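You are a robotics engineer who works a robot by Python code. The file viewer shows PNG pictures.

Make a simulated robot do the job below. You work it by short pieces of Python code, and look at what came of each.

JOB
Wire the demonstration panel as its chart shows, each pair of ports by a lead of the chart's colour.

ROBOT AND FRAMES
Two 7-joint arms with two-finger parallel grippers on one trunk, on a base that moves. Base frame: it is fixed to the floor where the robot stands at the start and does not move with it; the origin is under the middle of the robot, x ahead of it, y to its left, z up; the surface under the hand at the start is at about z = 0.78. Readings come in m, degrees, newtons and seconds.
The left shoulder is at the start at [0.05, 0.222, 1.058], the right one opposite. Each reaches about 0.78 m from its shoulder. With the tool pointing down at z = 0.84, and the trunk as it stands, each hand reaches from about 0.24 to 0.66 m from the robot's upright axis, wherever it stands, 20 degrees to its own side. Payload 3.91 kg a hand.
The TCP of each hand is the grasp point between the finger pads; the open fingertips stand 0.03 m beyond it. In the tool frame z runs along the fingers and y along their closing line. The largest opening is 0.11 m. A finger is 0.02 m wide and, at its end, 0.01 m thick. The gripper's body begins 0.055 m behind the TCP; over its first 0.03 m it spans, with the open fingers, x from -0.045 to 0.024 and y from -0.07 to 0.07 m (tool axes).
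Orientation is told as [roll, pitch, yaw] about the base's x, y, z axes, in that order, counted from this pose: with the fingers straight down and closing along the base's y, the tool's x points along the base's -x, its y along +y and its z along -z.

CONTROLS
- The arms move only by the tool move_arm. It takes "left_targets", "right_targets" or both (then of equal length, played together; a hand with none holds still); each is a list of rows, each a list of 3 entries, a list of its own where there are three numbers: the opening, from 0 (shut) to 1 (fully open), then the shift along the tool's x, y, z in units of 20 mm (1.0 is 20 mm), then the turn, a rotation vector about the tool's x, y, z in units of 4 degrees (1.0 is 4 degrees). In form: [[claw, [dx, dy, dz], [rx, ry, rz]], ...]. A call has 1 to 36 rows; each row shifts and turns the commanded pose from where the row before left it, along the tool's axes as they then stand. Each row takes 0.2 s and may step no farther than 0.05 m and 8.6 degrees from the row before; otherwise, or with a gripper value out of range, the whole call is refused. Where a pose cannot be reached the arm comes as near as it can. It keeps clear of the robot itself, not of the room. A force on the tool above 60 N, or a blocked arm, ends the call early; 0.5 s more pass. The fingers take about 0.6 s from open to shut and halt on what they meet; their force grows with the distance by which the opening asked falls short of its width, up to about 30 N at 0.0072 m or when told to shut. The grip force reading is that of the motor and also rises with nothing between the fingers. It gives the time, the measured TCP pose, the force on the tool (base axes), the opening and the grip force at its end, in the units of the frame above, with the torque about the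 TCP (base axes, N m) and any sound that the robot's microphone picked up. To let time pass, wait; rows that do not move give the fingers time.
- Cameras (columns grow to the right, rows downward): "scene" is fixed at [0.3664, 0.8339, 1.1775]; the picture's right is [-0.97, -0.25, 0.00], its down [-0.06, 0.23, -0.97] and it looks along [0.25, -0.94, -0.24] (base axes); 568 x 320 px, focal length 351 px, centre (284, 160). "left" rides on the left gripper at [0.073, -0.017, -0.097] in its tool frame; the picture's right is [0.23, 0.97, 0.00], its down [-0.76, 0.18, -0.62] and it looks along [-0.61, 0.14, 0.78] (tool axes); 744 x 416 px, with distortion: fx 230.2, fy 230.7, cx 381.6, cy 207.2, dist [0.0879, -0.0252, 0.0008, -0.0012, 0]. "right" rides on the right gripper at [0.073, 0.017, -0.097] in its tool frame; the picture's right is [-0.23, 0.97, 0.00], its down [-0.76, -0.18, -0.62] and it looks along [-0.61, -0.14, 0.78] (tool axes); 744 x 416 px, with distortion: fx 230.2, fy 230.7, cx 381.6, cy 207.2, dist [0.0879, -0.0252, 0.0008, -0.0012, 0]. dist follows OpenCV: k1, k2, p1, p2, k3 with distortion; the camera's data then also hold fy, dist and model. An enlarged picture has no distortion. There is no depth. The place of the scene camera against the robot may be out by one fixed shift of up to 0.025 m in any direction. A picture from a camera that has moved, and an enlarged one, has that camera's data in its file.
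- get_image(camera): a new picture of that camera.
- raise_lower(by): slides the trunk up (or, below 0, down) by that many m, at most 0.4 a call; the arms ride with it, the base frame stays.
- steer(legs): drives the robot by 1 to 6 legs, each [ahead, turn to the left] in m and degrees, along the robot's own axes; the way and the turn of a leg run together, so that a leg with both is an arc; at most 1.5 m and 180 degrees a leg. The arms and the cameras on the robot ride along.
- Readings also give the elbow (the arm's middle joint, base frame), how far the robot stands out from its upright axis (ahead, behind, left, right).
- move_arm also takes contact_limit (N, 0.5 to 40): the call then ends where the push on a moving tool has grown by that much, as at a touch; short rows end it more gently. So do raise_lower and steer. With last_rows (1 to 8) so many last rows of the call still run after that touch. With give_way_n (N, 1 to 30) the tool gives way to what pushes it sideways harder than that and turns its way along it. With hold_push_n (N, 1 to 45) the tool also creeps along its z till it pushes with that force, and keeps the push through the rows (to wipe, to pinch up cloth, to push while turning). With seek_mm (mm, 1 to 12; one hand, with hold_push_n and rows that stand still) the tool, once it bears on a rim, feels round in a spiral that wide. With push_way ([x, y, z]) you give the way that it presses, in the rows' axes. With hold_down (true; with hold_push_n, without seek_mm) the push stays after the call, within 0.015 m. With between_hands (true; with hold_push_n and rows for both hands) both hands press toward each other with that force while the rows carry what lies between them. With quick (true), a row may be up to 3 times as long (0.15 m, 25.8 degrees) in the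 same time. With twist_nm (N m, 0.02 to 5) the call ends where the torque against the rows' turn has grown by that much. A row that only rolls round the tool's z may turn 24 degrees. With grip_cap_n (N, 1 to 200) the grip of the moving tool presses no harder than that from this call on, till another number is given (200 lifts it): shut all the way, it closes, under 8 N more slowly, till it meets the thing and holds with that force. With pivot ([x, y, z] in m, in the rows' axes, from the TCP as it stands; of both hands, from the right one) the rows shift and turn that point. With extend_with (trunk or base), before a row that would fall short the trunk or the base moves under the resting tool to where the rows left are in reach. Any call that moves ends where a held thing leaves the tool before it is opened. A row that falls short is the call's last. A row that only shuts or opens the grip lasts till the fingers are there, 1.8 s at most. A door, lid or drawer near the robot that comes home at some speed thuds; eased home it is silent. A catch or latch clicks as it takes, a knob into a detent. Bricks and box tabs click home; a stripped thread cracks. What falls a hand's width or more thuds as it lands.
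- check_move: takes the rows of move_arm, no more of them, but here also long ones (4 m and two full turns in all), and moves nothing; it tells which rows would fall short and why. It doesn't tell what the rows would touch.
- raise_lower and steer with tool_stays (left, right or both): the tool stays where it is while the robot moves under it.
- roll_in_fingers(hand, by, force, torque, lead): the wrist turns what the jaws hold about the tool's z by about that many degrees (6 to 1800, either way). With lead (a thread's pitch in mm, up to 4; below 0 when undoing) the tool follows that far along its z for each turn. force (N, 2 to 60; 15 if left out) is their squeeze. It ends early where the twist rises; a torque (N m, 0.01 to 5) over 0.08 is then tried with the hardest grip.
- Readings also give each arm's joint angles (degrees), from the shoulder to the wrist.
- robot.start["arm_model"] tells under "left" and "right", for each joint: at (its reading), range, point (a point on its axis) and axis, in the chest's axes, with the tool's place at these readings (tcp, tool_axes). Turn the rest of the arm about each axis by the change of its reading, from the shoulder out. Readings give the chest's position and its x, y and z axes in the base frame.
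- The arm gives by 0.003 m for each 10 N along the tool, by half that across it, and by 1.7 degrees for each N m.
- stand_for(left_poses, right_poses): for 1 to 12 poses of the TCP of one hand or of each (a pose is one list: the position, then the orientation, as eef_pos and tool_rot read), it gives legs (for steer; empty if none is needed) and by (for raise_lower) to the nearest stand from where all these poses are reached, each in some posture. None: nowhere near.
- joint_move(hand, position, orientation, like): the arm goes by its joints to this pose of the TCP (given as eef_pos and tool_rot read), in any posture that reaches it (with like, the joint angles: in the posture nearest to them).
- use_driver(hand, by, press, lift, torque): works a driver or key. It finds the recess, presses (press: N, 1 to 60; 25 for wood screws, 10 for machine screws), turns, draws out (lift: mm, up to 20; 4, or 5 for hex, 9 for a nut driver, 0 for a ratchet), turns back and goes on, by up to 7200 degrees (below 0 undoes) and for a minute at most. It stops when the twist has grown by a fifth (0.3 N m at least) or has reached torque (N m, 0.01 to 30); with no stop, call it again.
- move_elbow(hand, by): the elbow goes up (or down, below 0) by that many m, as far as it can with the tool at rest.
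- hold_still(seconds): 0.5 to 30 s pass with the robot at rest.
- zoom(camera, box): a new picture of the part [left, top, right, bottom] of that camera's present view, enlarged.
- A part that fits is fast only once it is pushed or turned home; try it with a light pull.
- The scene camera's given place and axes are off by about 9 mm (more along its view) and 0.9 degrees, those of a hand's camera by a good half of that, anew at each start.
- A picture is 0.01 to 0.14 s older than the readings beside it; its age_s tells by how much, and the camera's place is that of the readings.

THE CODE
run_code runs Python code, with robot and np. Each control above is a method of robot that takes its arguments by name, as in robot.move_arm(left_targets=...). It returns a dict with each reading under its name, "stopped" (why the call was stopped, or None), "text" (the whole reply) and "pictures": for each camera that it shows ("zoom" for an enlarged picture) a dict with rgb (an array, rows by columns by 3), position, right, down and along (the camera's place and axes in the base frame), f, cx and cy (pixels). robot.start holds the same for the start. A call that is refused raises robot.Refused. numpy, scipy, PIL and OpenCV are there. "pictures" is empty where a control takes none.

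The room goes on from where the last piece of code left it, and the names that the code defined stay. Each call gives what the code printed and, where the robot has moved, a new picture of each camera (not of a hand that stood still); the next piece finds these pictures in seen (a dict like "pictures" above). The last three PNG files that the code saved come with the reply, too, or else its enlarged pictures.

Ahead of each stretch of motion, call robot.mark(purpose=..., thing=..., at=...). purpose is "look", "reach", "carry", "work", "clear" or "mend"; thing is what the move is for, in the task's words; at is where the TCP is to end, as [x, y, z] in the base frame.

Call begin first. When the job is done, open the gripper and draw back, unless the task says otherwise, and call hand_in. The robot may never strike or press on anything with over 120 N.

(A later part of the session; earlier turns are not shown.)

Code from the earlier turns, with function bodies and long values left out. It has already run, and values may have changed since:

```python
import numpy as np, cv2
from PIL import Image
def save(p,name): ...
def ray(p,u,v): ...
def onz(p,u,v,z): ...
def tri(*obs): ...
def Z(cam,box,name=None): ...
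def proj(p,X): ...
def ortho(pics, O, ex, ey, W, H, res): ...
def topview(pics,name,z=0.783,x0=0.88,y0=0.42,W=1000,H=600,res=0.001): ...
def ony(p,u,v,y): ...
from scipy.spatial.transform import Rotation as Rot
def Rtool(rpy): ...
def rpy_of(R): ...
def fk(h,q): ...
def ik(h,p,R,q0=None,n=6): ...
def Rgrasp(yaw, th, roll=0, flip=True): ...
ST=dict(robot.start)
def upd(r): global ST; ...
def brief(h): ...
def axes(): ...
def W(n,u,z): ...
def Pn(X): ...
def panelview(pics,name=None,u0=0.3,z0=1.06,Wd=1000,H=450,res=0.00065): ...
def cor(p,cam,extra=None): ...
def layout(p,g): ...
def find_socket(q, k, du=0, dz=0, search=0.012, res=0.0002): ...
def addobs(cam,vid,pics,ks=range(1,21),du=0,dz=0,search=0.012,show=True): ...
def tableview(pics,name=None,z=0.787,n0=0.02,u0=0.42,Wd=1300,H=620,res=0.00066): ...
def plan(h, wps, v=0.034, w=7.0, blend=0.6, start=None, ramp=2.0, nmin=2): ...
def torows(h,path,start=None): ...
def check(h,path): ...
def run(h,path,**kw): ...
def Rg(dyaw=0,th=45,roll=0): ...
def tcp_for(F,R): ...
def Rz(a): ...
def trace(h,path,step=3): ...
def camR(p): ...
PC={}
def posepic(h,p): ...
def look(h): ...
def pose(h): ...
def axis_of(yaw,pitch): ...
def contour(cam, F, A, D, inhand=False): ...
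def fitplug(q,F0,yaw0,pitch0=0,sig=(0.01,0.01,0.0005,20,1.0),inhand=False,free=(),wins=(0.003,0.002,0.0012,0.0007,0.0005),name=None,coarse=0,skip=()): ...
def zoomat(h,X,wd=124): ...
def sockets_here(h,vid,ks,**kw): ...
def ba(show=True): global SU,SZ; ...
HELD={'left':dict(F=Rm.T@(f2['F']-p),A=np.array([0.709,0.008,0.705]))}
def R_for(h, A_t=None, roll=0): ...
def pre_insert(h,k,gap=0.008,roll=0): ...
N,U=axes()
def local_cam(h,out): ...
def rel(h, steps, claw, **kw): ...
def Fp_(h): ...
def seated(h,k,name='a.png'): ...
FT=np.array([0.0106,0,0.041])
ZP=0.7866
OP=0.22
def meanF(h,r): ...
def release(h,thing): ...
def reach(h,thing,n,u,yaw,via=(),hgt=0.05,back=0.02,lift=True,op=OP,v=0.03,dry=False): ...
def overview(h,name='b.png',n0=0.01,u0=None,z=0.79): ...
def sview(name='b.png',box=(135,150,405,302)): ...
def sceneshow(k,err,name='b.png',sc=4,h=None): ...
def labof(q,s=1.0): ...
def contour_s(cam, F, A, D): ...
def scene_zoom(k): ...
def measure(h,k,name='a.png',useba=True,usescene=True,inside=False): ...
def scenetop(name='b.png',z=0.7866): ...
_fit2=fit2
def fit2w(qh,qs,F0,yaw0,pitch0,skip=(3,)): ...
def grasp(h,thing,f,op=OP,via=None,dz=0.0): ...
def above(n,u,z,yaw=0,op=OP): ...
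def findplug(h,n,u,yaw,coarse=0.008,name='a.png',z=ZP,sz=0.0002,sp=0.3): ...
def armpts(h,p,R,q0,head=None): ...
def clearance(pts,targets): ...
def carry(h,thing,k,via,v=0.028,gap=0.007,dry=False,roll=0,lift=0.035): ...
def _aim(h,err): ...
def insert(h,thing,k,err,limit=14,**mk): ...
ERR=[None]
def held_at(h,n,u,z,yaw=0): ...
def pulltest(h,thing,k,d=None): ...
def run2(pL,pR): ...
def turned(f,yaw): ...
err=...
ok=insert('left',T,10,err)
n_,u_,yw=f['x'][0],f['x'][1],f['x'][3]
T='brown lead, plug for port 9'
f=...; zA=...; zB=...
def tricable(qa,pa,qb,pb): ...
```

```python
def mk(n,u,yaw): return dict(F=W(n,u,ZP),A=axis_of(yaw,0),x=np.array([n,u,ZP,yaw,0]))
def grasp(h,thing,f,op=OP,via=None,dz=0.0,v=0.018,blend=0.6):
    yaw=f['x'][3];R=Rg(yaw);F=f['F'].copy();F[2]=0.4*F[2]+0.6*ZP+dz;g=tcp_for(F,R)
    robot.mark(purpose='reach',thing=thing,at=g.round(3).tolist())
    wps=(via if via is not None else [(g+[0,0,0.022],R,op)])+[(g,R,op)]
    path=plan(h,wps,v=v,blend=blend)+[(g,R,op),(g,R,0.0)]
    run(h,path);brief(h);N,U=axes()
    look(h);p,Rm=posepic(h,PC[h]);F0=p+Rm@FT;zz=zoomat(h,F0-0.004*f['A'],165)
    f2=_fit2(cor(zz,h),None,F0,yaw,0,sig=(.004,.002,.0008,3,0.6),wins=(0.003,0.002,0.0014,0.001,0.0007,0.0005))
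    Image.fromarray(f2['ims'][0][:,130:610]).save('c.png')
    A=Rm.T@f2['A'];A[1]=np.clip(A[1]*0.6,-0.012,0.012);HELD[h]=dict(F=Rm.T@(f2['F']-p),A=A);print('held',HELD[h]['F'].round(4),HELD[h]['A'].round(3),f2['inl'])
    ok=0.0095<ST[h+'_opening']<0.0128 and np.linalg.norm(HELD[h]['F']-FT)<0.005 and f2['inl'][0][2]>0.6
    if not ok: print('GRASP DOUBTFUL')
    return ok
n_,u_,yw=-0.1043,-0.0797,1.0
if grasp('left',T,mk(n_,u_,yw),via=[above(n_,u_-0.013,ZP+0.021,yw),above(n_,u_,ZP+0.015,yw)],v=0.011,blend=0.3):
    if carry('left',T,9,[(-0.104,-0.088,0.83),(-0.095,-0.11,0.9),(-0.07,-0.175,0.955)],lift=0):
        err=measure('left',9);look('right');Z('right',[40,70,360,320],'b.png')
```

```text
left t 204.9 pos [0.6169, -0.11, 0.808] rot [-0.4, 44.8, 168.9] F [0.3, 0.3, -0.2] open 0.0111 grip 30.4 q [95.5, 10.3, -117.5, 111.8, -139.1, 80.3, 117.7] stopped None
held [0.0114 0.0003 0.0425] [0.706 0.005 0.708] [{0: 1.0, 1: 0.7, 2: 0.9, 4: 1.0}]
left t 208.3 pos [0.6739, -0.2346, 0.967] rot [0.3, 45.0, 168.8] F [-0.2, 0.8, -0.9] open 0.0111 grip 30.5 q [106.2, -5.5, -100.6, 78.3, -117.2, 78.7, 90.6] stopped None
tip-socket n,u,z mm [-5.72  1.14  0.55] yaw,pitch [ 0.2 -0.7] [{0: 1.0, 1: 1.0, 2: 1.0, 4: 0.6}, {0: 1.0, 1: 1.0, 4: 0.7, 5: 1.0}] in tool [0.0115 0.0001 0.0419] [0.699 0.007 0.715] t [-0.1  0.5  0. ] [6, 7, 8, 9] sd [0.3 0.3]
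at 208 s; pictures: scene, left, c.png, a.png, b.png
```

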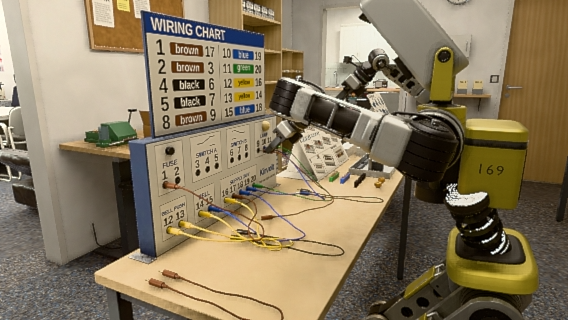

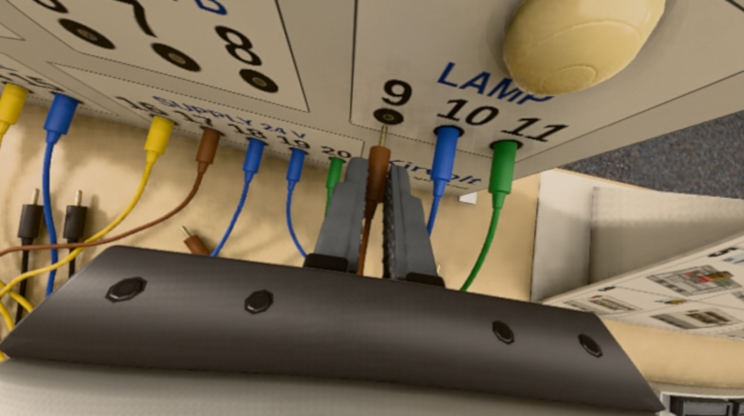

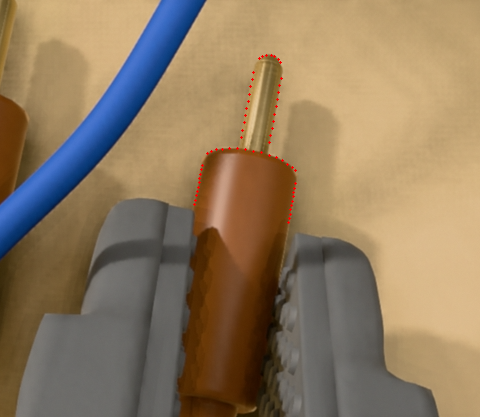

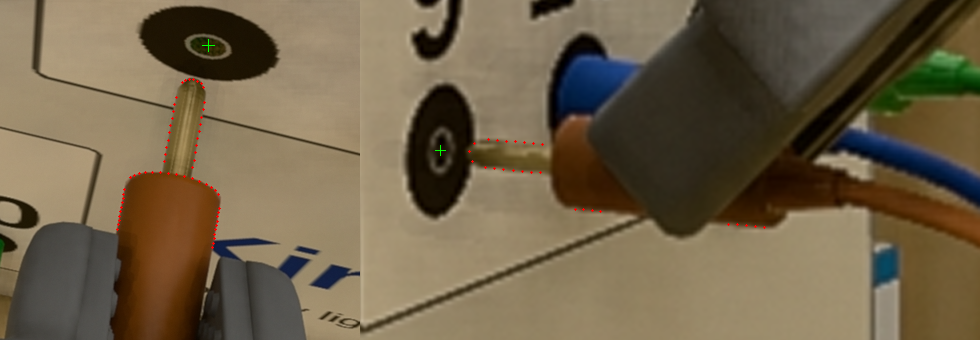

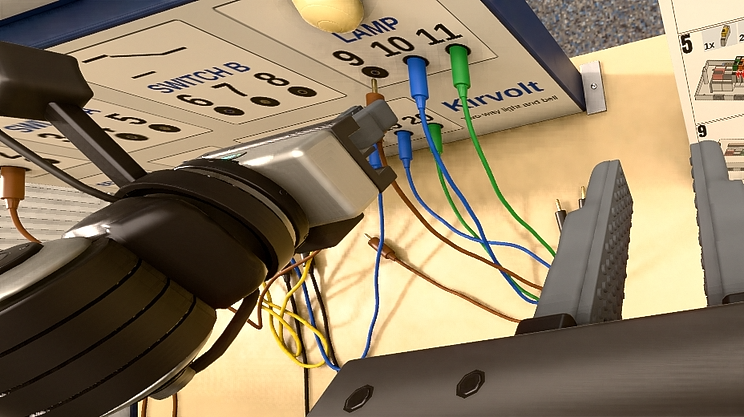

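```python
ok=insert('left',T,9,err);print(ok)
look('right');zr=Z('right',[150,160,300,290]);X=Pn(onz(cor(PC['right'],'right'),40+375*320/744*1.0+0,70+241*250/417,ZP))
im=tableview([cor(Z('right',[130,150,330,300]),'right')],'b.png',z=ZP,n0=-0.04,u0=0.06,Wd=900,H=700,res=0.0003)
```

```text
tip-socket n,u,z mm [-3.41  0.32  0.79] yaw,pitch [-0.  -0.7] [{0: 1.0, 1: 1.0, 2: 1.0, 4: 1.0}, {0: 1.0, 1: 1.0, 4: 1.0, 5: 1.0}] in tool [0.0117 0.0001 0.0415] [0.699 0.008 0.715] t [-0.7 -0.4  0.2] [6, 7, 8, 9] sd [0.3 0.3]
push: stopped in row 14  snap [-4.2  1.5  0.3]
pull: [ 1.7  0.2 -0.2] None
face-socket n,u,z mm [-0.09 -0.11  0.08] yaw,pitch [-0.2 -0.5] [{0: 1.0, 2: 1.0}] in tool [0.0117 0.0001 0.0415] [0.699 0.008 0.715] t [0.6 0.2 0.7] [6, 7, 8] sd [0.3 0.3]
True
at 213 s; pictures: scene, left, c.png, a.png, b.png
```

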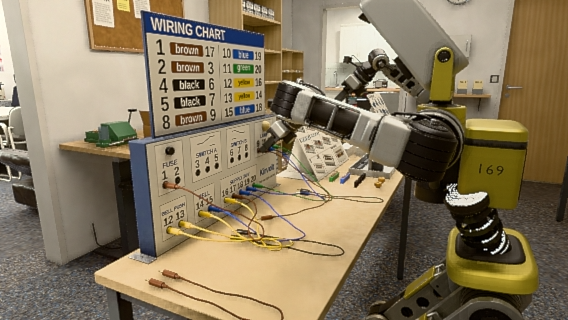

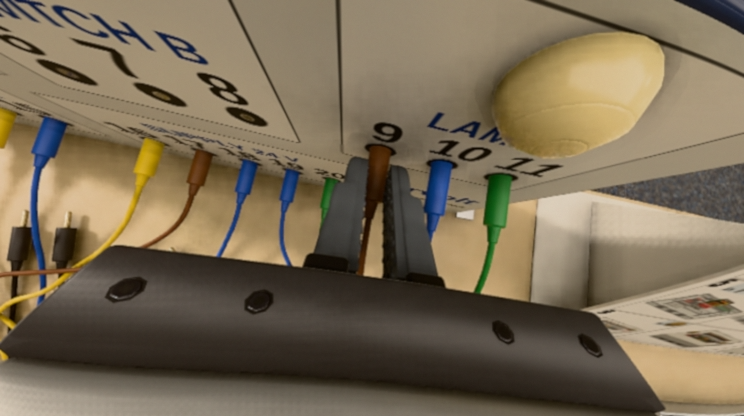

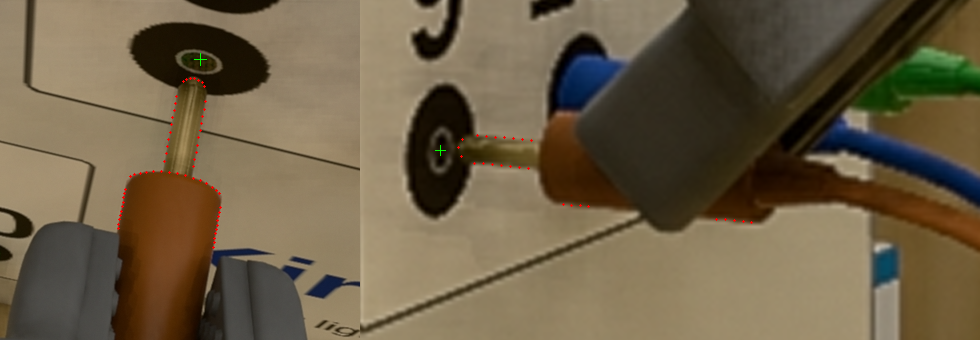

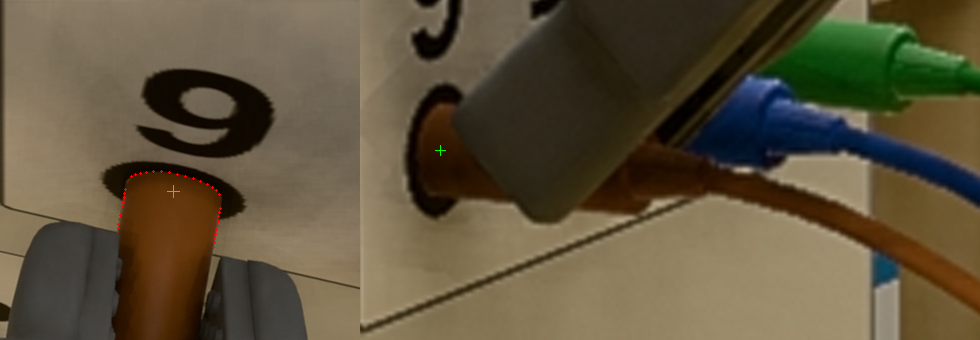

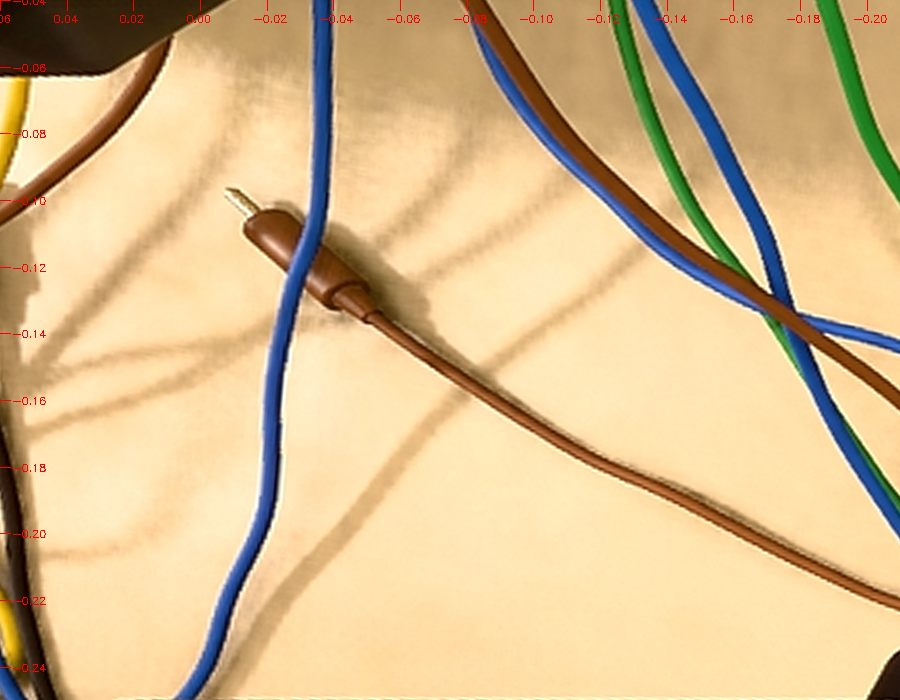

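```python
f=findplug('right',-0.107,-0.019,46,coarse=0.006,name=None);n_,u_,yw=f['x'][0],f['x'][1],f['x'][3]
T='brown lead, plug for port 8'
release('left','brown lead, port 9')
p,R=pose('left');park=(W(-0.17,0.25,1.14),Rg(0,45),OP)
pathL=plan('left',[(p+[0,0,0.032]-0.03*N,R,OP),(W(-0.13,-0.05,1.06),Rg(),OP),park],v=0.04)
A=axis_of(yw,0);pre=tcp_for(f['F']+[0,0,0.062]-0.042*A,Rg(yw))
pr,Rr=pose('right')
pathR=[(pr,Rr,OP)]*2+plan('right',[above(-0.145,-0.2,1.04,22,0.25),above(-0.14,-0.065,0.94,42,0.25),(pre,Rg(yw),0.25)],v=0.032)
robot.mark(purpose='reach',thing=T,at=pre.round(3).tolist())
if run2(pathL,pathR):
    f=findplug('right',n_,u_,yw,coarse=0.003);sview(box=(190,160,370,270))
```

```text
plug [-0.1075 -0.0204  0.7865 48.8087 -0.3748] {0: 0.89, 1: 0.8, 2: 1.0, 3: 0.83, 4: 0.86}
left t 218.5 pos [0.6613, 0.2202, 1.1403] rot [-0.1, 44.9, 168.1] F [0.2, 0.3, -0.8] open 0.0242 grip 0.0 q [124.9, 76.9, -81.1, 117.6, -92.9, 90.7, 41.1] stopped None
right t 218.5 pos [0.6003, -0.1051, 0.8697] rot [0.4, 45.1, -143.1] F [0.5, -0.3, 0.3] open 0.0281 grip 0.0 q [95.8, 33.6, -107.8, 120.9, -132.1, 43.6, 58.4] stopped None
plug [-0.1076 -0.02    0.7864 48.9759 -0.0637] {0: 0.58, 1: 0.95, 2: 1.0, 3: 0.17, 4: 0.71}
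at 218 s; pictures: scene, right, left, a.png, b.png
```

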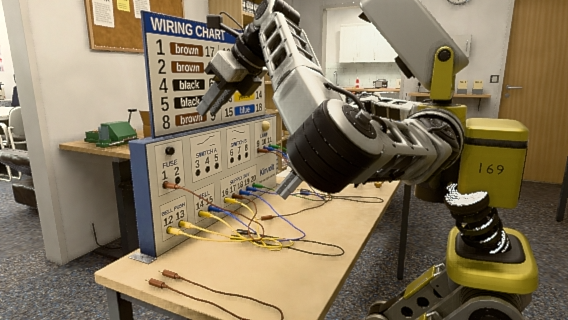

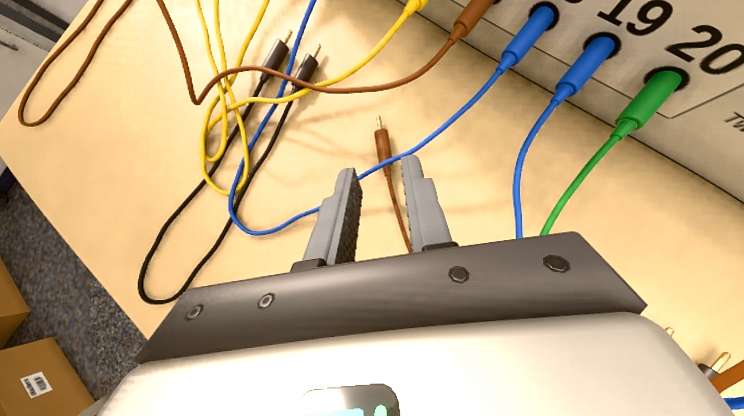

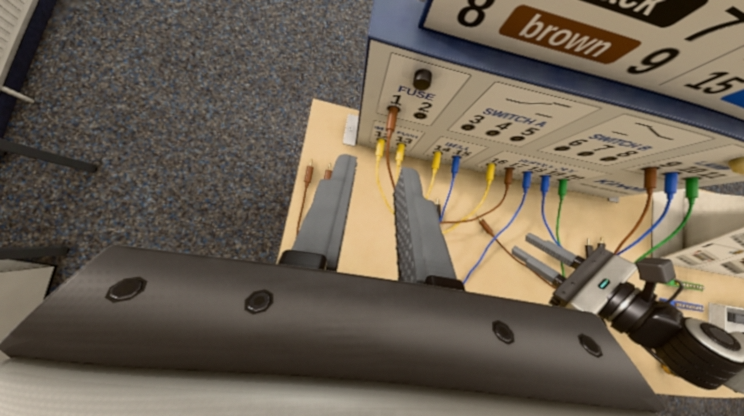

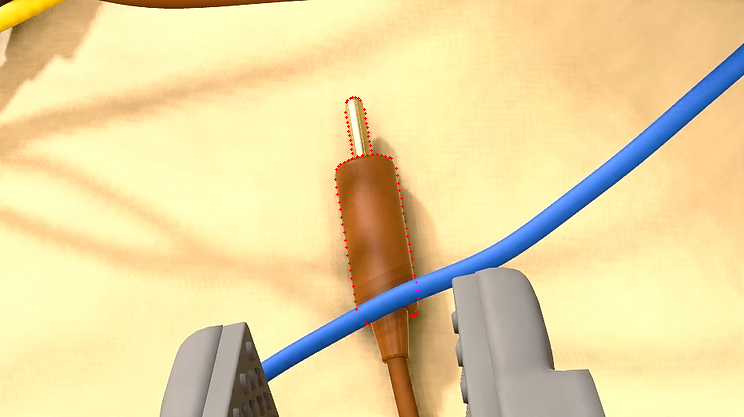

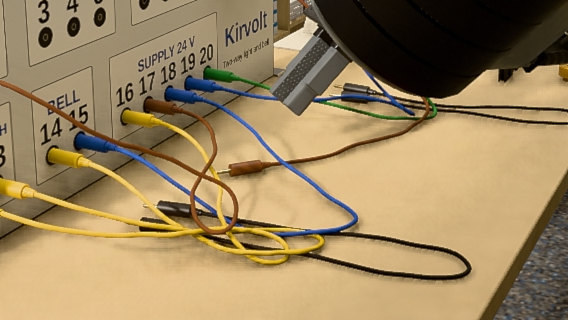

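```python
yw=f['x'][3];A=f['A'];R=Rg(yw);g=tcp_for(W(f['x'][0],f['x'][1],ZP),R)
ok=grasp('right',T,f,op=0.25,via=[(g-0.047*A+[0,0,0.025],R,0.25),(g-0.047*A+[0,0,0.002],R,0.25),(g-0.01*A+[0,0,0.002],R,0.25)],v=0.014,blend=0.3)
sview(box=(200,170,340,255))
```

```text
right t 221.3 pos [0.6333, -0.08, 0.8102] rot [-0.6, 45.3, -143.2] F [0.2, 0.2, 0.5] open 0.0114 grip 29.7 q [87.6, 25.5, -109.6, 108.5, -139.1, 38.7, 59.7] stopped None
held [0.0102 0.0011 0.0412] [0.699 0.012 0.714] [{0: 0.5, 1: 0.7, 2: 0.9, 4: 0.3}]
at 221 s; pictures: scene, right, c.png, b.png
```

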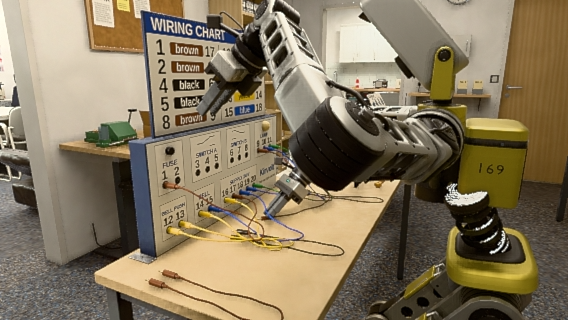

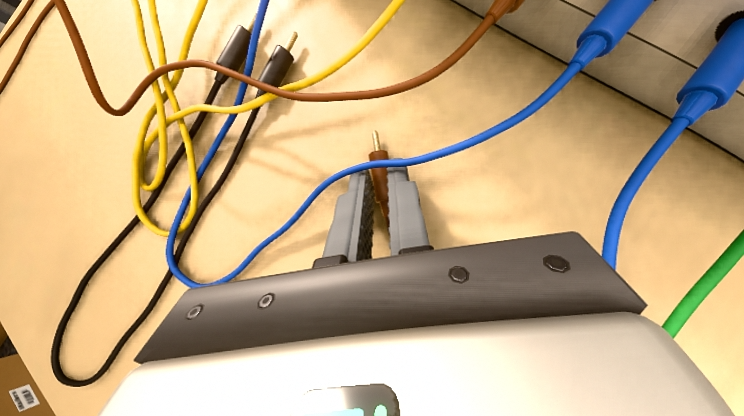

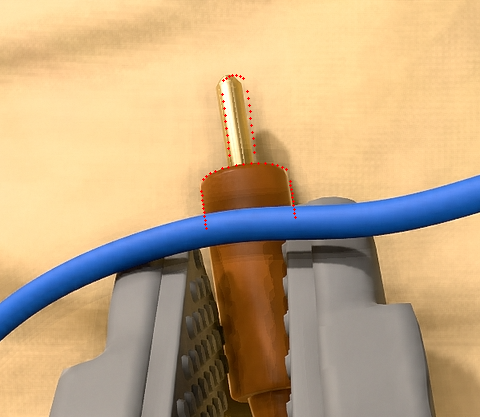

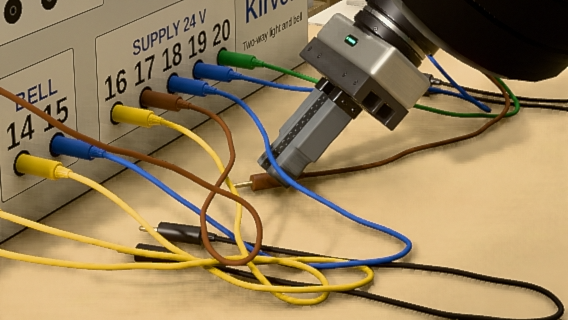

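```python
HELD['right']['F'][1]=0.0004;HELD['right']['A']=np.array([0.705,0.003,0.709])
b=Pn(f['F']-0.068*A);b2=Pn(f['F']-0.035*A)
if carry('right',T,8,[(b2[0],b2[1],ZP+0.004,yw),(b[0],b[1],ZP+0.008,yw),(b[0]+0.003,b[1]-0.005,0.85,40),(-0.10,-0.105,0.94,12)],lift=0,v=0.024):
    err=measure('right',8);sview(box=(200,130,400,255))
```

```text
right t 225.2 pos [0.6894, -0.1666, 0.968] rot [0.4, 44.8, 168.6] F [0.4, 0.6, -0.3] open 0.0114 grip 29.6 q [103.1, 21.4, -96.3, 102.4, -123.1, 79.6, 84.6] stopped None
tip-socket n,u,z mm [-6.28 -1.59 -2.37] yaw,pitch [ 0.3 -0.6] [{0: 0.9, 1: 1.0, 2: 1.0, 4: 1.0}, {0: 1.0, 1: 1.0, 4: 1.0, 5: 1.0}] in tool [0.0094 0.0005 0.0431] [ 0.703 -0.     0.711] t [0.3 0.  0.1] [5, 6, 7, 8] sd [0.3 0.4]
at 225 s; pictures: scene, right, a.png, b.png
```

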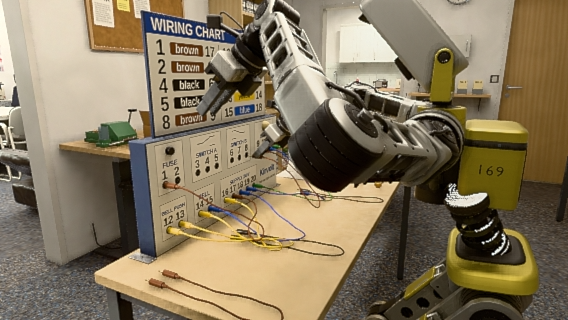

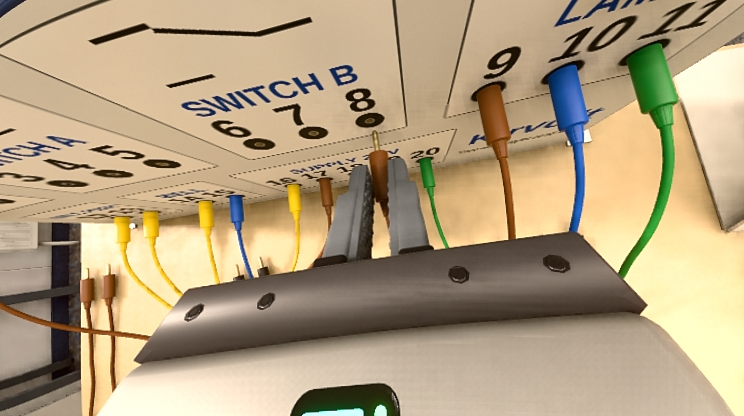

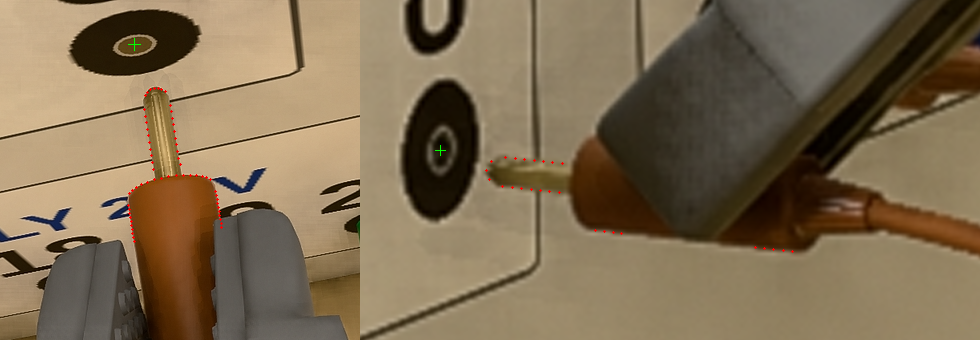

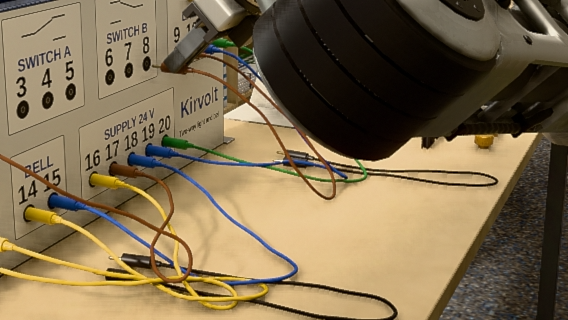

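```python
ok=insert('right',T,8,err);print(ok)
zB=Z('scene',[195,195,300,260],'b.png')
```

```text
tip-socket n,u,z mm [-3.07  2.03 -0.08] yaw,pitch [ 0.4 -0.7] [{0: 0.9, 1: 1.0, 2: 0.5, 4: 0.3}, {0: 1.0, 1: 1.0, 4: 0.7, 5: 1.0}] in tool [0.0099 0.0005 0.0434] [0.702 0.001 0.712] t [ 0.3 -0.3  0.9] [5, 6, 7, 8] sd [0.3 0.4]
still off
False
at 226 s; pictures: scene, right, c.png, b.png
```

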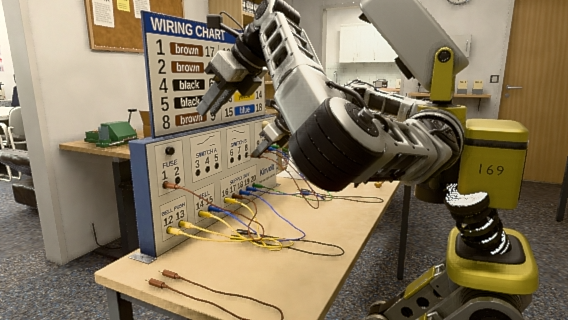

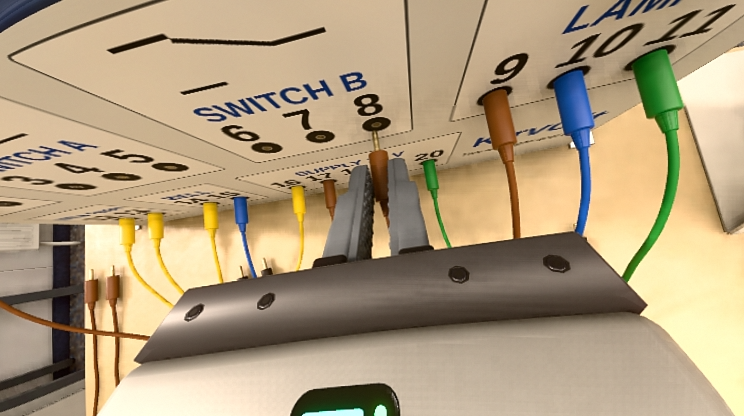

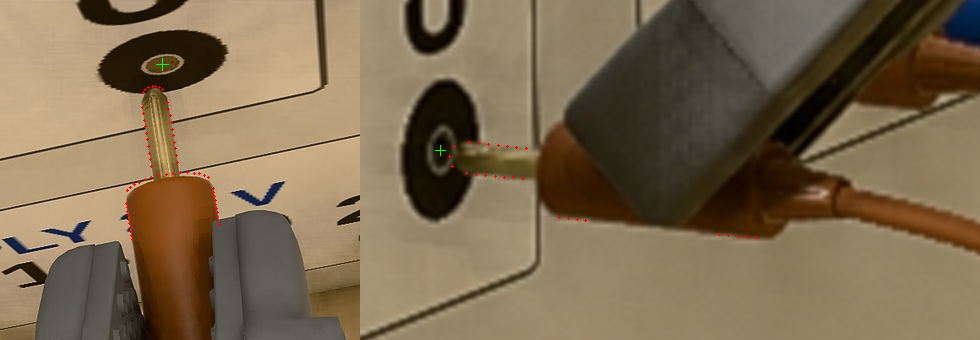

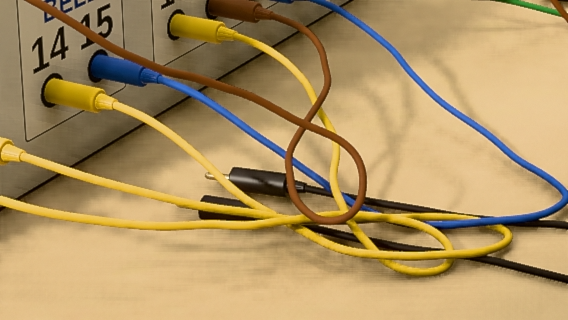

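```python
HELD['right']['F']=np.array([0.0094,0.0005,0.0429])
err=measure('right',8,useba=False,name='b.png')
```

```text
tip-socket n,u,z mm [-3.07  2.05 -0.08] yaw,pitch [ 0.4 -0.7] [{0: 0.9, 1: 1.0, 2: 0.4, 4: 0.4}, {0: 1.0, 1: 1.0, 4: 1.0, 5: 1.0}] in tool [0.0099 0.0005 0.0434] [0.702 0.    0.712] t [ 0.3 -0.3  0.9] [5, 6, 7, 8] sd [0.3 0.4]
at 226 s; pictures: b.png
```

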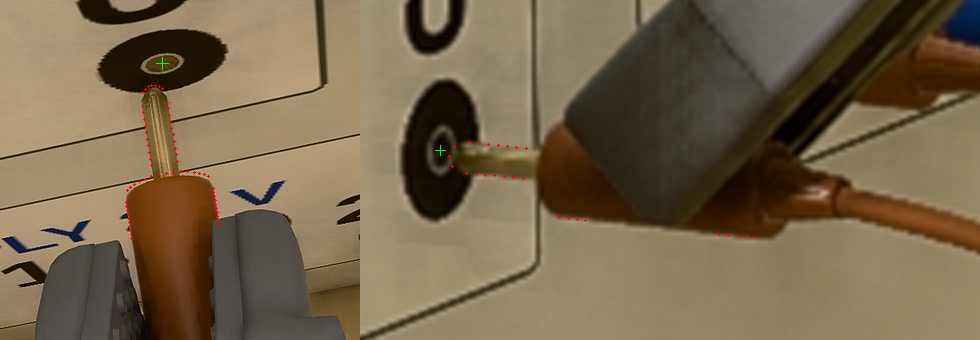

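```python
def push(h,thing,k,err,gain=0.65,limit=14):
    N,U=axes();p,Rm,Ft,tip,S=_aim(h,err*[1,gain,gain]);ds=[err[0]+0.001]
    while ds[-1]<0.0255: ds.append(ds[-1]+(0.002 if ds[-1]<0.002 else 0.003 if ds[-1]<0.014 else 0.0018))
    r=upd(robot.move_arm(**{h+'_targets':torows(h,[(S+d*N-Rm@Ft,Rm,0) for d in ds],(p,Rm))},contact_limit=limit));print('push:',(r['stopped'] or '')[:18],r.get('heard'),Fp_(h))
    if 'snap' not in str(r.get('heard')):
        ERR[0]=measure(h,k,inside=True);return False
    return pulltest(h,thing,k)
def insert(h,thing,k,err,**mk_):
    N,U=axes();p,Rm,Ft,tip,S=_aim(h,err*[1,0.8,0.8]);robot.mark(purpose='work',thing=thing,at=(S+0.016*N-Rm@Ft).round(3).tolist())
    rv=np.cross(Rm@HELD[h]['A'],N)
    if np.degrees(np.linalg.norm(rv))<1.4: rv=rv*0
    if np.hypot(err[1],err[2])>0.0007 or rv.any():
        R=Rot.from_rotvec(rv).as_matrix()@Rm;g=min(0.003,-err[0]-0.001)
        upd(robot.move_arm(**{h+'_targets':torows(h,[(S+(err[0]-g)/2*N-R@Ft,R,0),(S-g*N-R@Ft,R,0)],(p,Rm))}))
        err=measure(h,k,useba=False,name=None or 'c.png',**mk_);ERR[0]=err
        if np.hypot(err[1],err[2])>0.0024: print('still off');return False
    return push(h,thing,k,err,0.75)
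ok=push('right',T,8,err,0.65);print(ok)
look('left');zA=Z('left',[350,140,500,280],'b.png')
```

```text
push: stopped in row 13  snap [-4.2 -1.9  2.7]
pull: [ 5.3 -1.  -2.3] None
face-socket n,u,z mm [ 1.62  0.04 -0.32] yaw,pitch [-0.1  0.4] [{0: 1.0, 2: 0.8}] in tool [0.0099 0.0005 0.0434] [0.702 0.    0.712] t [-0.7  0.3 -0.4] [5, 6, 7] sd [0.3 0.4]
True
at 230 s; pictures: scene, right, a.png, b.png
```

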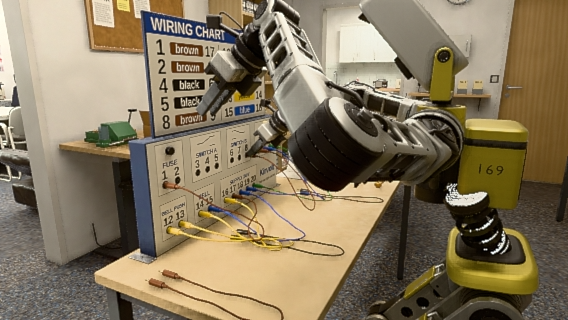

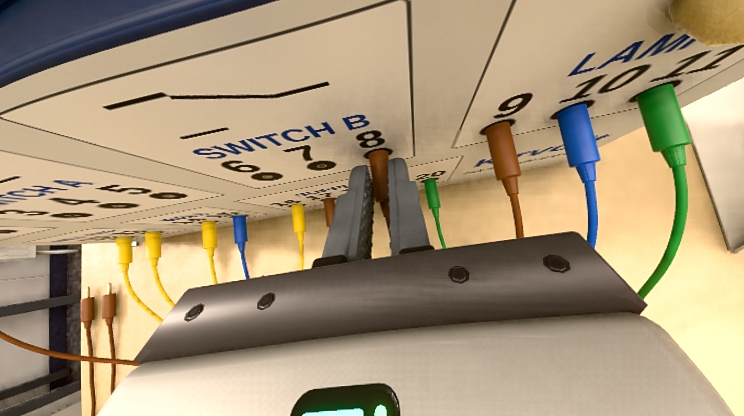

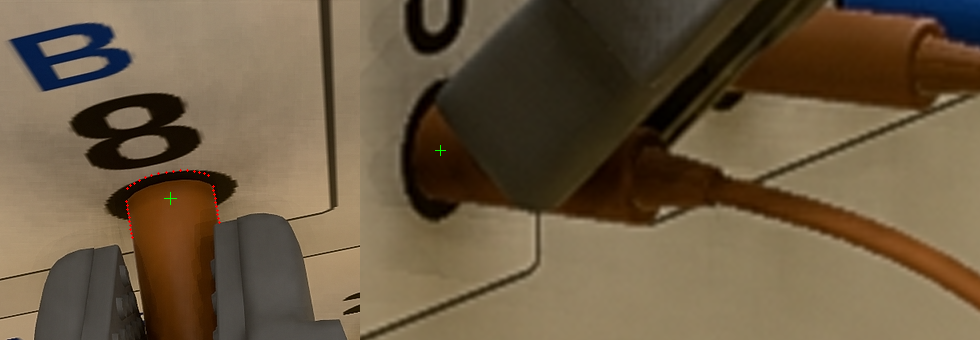

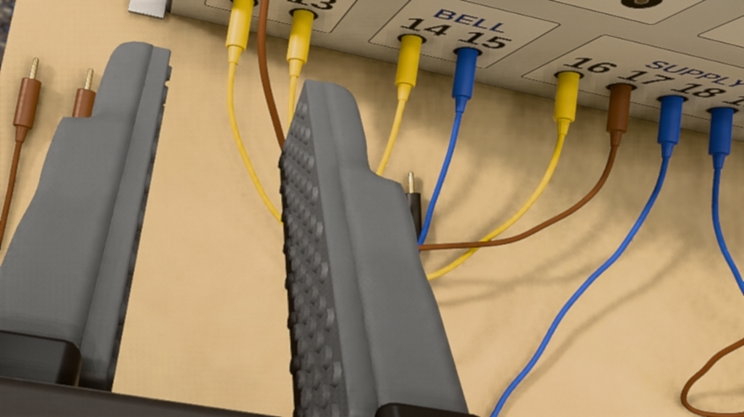

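```python
T='black lead, plug for port 6'
release('right','brown lead, port 8')
p,R=pose('right');parkR=(W(-0.19,-0.36,1.09),Rg(0,45),OP)
pathR=plan('right',[(p+[0,0,0.032]-0.03*N,R,OP),(W(-0.13,-0.2,1.045),Rg(),OP),parkR],v=0.034)
preL=above(-0.075,0.05,0.89,6)
pathL=plan('left',[above(-0.09,0.12,1.02,3),preL],v=0.03)
robot.mark(purpose='reach',thing=T,at=preL[0].round(3).tolist())
if run2(pathL,pathR):
    zA=Z('left',[150,50,480,290],'a.png');zB=Z('scene',[195,195,300,260],'b.png');look('right');zC=Z('right',[50,150,250,310],'c.png')
```

```text
left t 233.8 pos [0.673, 0.0039, 0.9118] rot [0.0, 45.0, 174.0] F [0.6, -0.1, 0.1] open 0.0242 grip 0.1 q [99.6, 39.3, -103.2, 123.5, -133.1, 82.8, 97.1] stopped None
right t 233.8 pos [0.5086, -0.3721, 1.0939] rot [-0.2, 44.6, 167.9] F [-0.2, -0.6, -0.7] open 0.0245 grip 0.1 q [118.0, 74.2, -79.3, 130.8, -96.5, 88.3, 55.8] stopped None
at 234 s; pictures: scene, right, left, a.png, b.png, c.png
```

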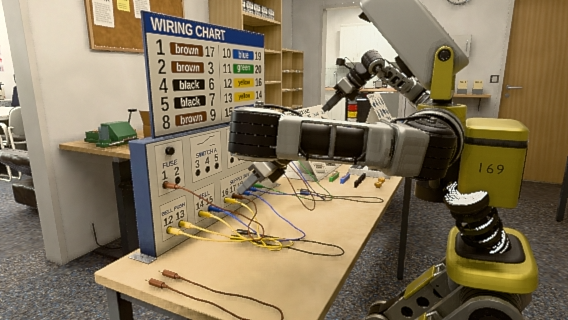

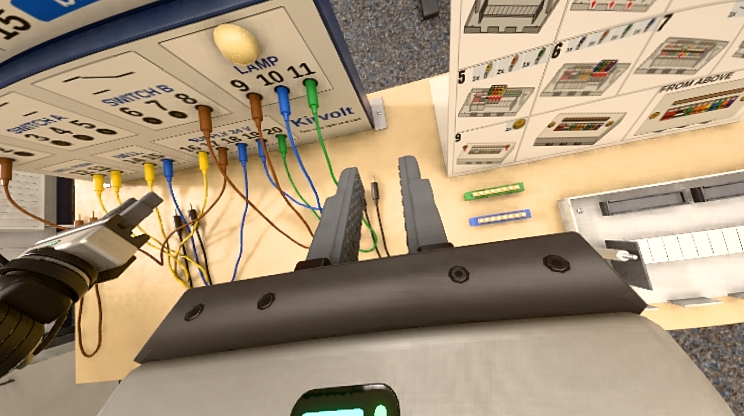

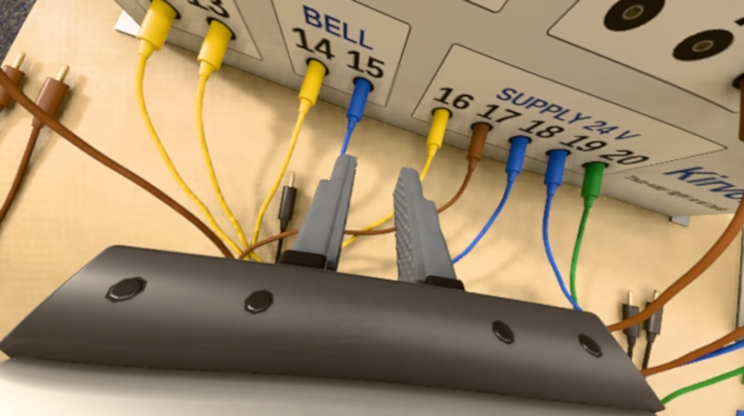

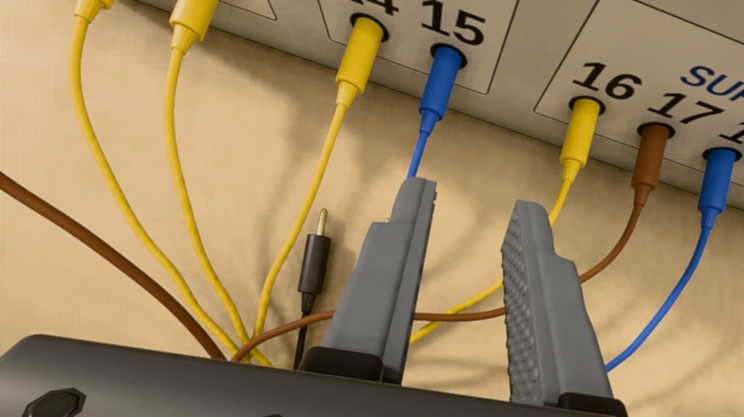

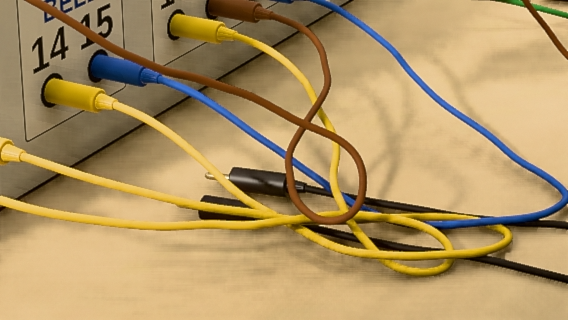

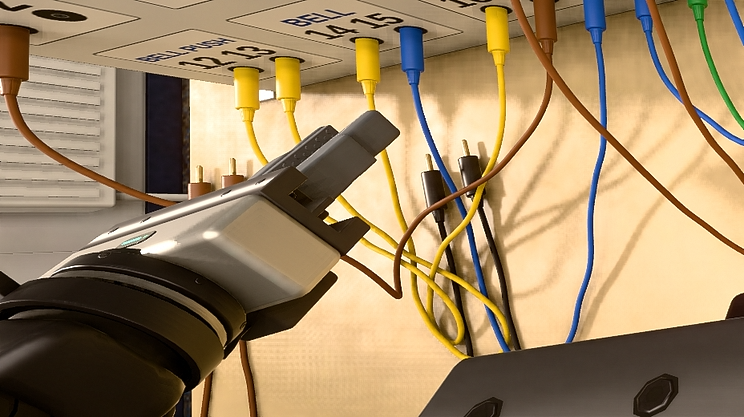

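```python
qA,qB,qC=cor(zA,'left'),cor(zB,'scene'),cor(zC,'right')
print('blue15');print(tricable(qC,[(416,95),(424,130),(440,165),(455,195),(468,225),(478,270),(492,315)],qB,[(162,80),(210,102),(260,135),(300,165),(335,192),(365,208),(410,220),(450,224)]).round(3))
print('yellow14');print(tricable(qA,[(338,120),(322,170),(300,222),(275,270),(262,310),(257,335)],qB,[(115,104),(150,120),(185,145),(215,175),(245,200),(275,215),(310,228)]).round(3))
print('yellow16');print(tricable(qA,[(565,195),(553,222),(497,286),(470,303),(440,320),(415,338)],qB,[(240,38),(280,58),(310,90),(332,130),(335,165),(337,195),(355,228),(385,260)]).round(3))
print('brown17');print(tricable(qA,[(633,220),(610,260),(585,280),(498,313),(455,317),(418,316),(328,315),(290,327),(255,342),(235,358)],qB,[(275,17),(310,30),(327,60),(322,95),(303,130),(290,160),(293,195),(310,216),(335,220),(355,205)]).round(3))
print('brown1');print(tricable(qA,[(5,182),(60,220),(120,262),(170,305),(215,350)],qB,[(30,0),(90,40),(150,65),(220,85),(280,112),(330,135),(357,160),(363,185)]).round(3))
fL=findplug('left',-0.094,0.117,6,coarse=0.006,name='a.png');fR=findplug('right',-0.091,0.082,7,coarse=0.006,name='b.png');fL2=findplug('right',-0.094,0.117,6,coarse=0.006,name=None)
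```

```text
blue15
[[-0.05   0.075  0.831  0.208]
 [-0.076  0.075  0.826  0.609]
 [-0.102  0.076  0.815  0.766]
 [-0.124  0.076  0.804  0.444]
 [-0.148  0.077  0.794  0.44 ]
 [-0.183  0.079  0.786  0.553]
 [-0.22   0.072  0.784  1.56 ]]
yellow14
[[-0.049  0.114  0.831  0.451]
 [-0.073  0.115  0.825  0.516]
 [-0.098  0.12   0.816  0.363]
 [-0.123  0.126  0.806  0.382]
 [-0.144  0.128  0.8    0.433]
 [-0.157  0.127  0.797  0.537]]
yellow16
[[-0.049 -0.     0.83   0.343]
 [-0.064  0.002  0.828  0.39 ]
 [-0.102  0.019  0.82   0.42 ]
 [-0.113  0.03   0.819  0.353]
 [-0.125  0.042  0.818  0.366]
 [-0.137  0.051  0.812  0.214]]
brown17
[[-0.051 -0.037  0.831  0.287]
 [-0.075 -0.03   0.831  0.179]
 [-0.081 -0.034  0.796  0.071]
 [-0.115  0.019  0.837  0.234]
 [-0.122  0.036  0.823  0.265]
 [-0.126  0.053  0.868  0.21 ]
 [-0.134  0.082  0.881  0.383]
 [-0.147  0.108  0.816  0.087]
 [-0.159  0.123  0.808  0.131]
 [-0.152  0.101  0.889  0.323]]
brown1
[[-0.121  0.176  0.888  0.482]
 [-0.127  0.165  0.881  0.417]
 [-0.135  0.15   0.873  0.263]
 [-0.145  0.137  0.863  0.618]
 [-0.159  0.123  0.85   0.617]]
plug [-0.0988  0.1162  0.7864  7.6775  0.3678] {0: 0.5, 1: 0.5, 2: 1.0, 3: 0.5, 4: 0.71}
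plug [-0.0927  0.0819  0.7865 10.5455 -0.0361] {0: 0.72, 1: 0.7, 2: 1.0, 3: 0.67, 4: 1.0}
plug [-0.0985  0.1172  0.7865  8.2699 -0.0808] {0: 0.81, 1: 0.7, 2: 1.0, 3: 0.67, 4: 0.86}
at 234 s; pictures: a.png, b.png
```

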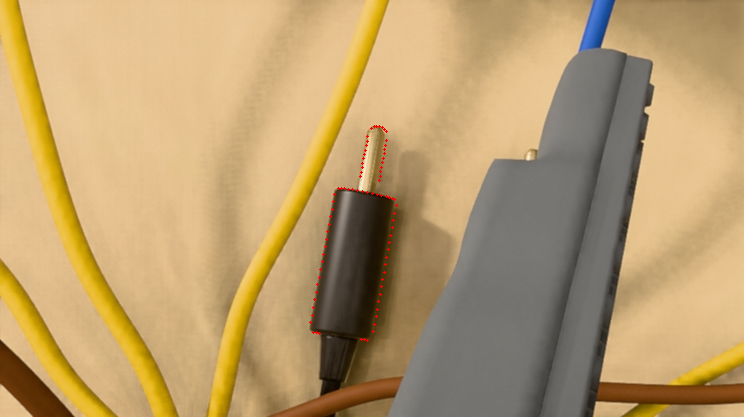

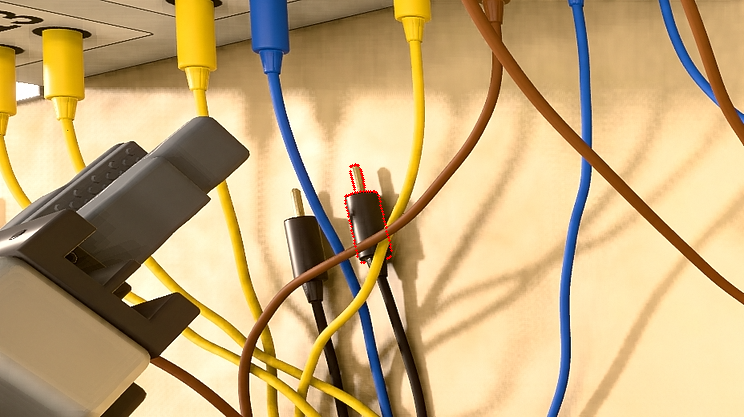

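```python
n_,u_,yw=fR['x'][0],fR['x'][1],10
op=0.2
path=plan('left',[above(-0.078,0.046,0.84,8,op),above(-0.078,0.046,ZP+0.017,8,op),above(n_,u_,ZP+0.016,yw,op)],v=0.016,blend=0.3)
robot.mark(purpose='reach',thing=T,at=tcp_for(W(n_,u_,ZP),Rg(yw)).round(3).tolist())
r=run('left',path);brief('left')
f=findplug('left',n_,u_,yw,coarse=0.004);zB=Z('scene',[195,185,300,250],'b.png')
```

```text
left t 236.1 pos [0.6624, 0.0416, 0.8272] rot [0.3, 45.0, 178.0] F [-0.1, -0.8, 0.9] open 0.0223 grip 0.0 q [91.2, 42.7, -112.4, 125.5, -147.7, 80.8, 106.6] stopped None
plug [-0.0924  0.0816  0.7866  9.9664  0.2814] {0: 0.5, 1: 0.8, 2: 0.93, 3: 0.83, 4: 1.0}
at 236 s; pictures: scene, left, a.png, b.png
```

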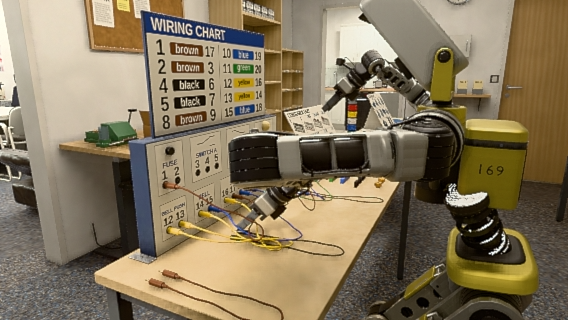

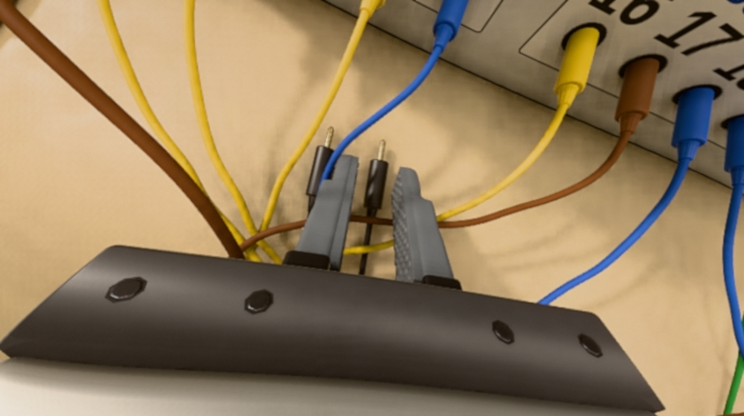

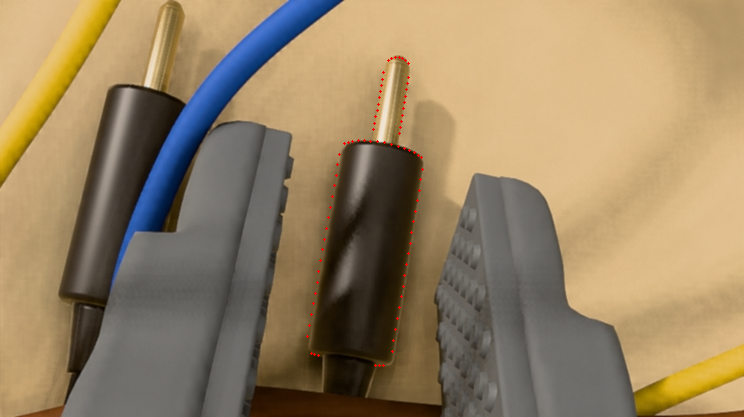

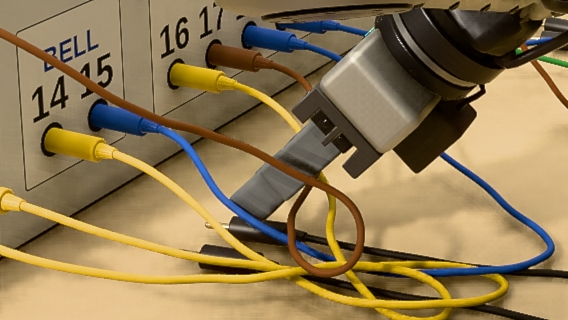

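```python
if grasp('left',T,f,op=0.2,via=[],v=0.01):
    if carry('left',T,6,[(-0.085,0.06,ZP+0.008,9),(-0.075,0.042,ZP+0.02,7),(-0.07,0.036,0.90,4),(-0.06,-0.015,0.95)],lift=0,v=0.02):
        err=measure('left',6);sview(box=(170,150,370,270))
```

```text
left t 237.8 pos [0.661, 0.0368, 0.8075] rot [-0.2, 45.3, 178.3] F [0.6, -1.2, 3.0] open 0.0112 grip 30.7 q [88.3, 40.8, -113.1, 123.6, -150.5, 81.4, 108.4] stopped None
held [ 0.0115 -0.0004  0.0419] [ 0.71  -0.007  0.704] [{0: 1.0, 1: 1.0, 2: 1.0, 4: 0.7}]
left t 241.8 pos [0.7063, -0.0869, 0.9639] rot [-0.2, 44.6, 167.2] F [-0.6, 0.1, -0.8] open 0.0112 grip 30.1 q [104.2, 24.3, -98.3, 104.8, -122.8, 78.7, 86.1] stopped None
tip-socket n,u,z mm [-6.81  0.01 -0.6 ] yaw,pitch [0.2 1.2] [{0: 1.0, 1: 0.9, 2: 1.0, 4: 0.7}, {0: 1.0, 1: 1.0, 4: 1.0, 5: 1.0}] in tool [ 0.0118 -0.0001  0.0412] [ 0.725 -0.013  0.688] t [ 0.3 -0.4  0. ] [3, 4, 5, 6, 7] sd [0.4 0.4]
at 244 s; pictures: scene, left, c.png, a.png, b.png
```

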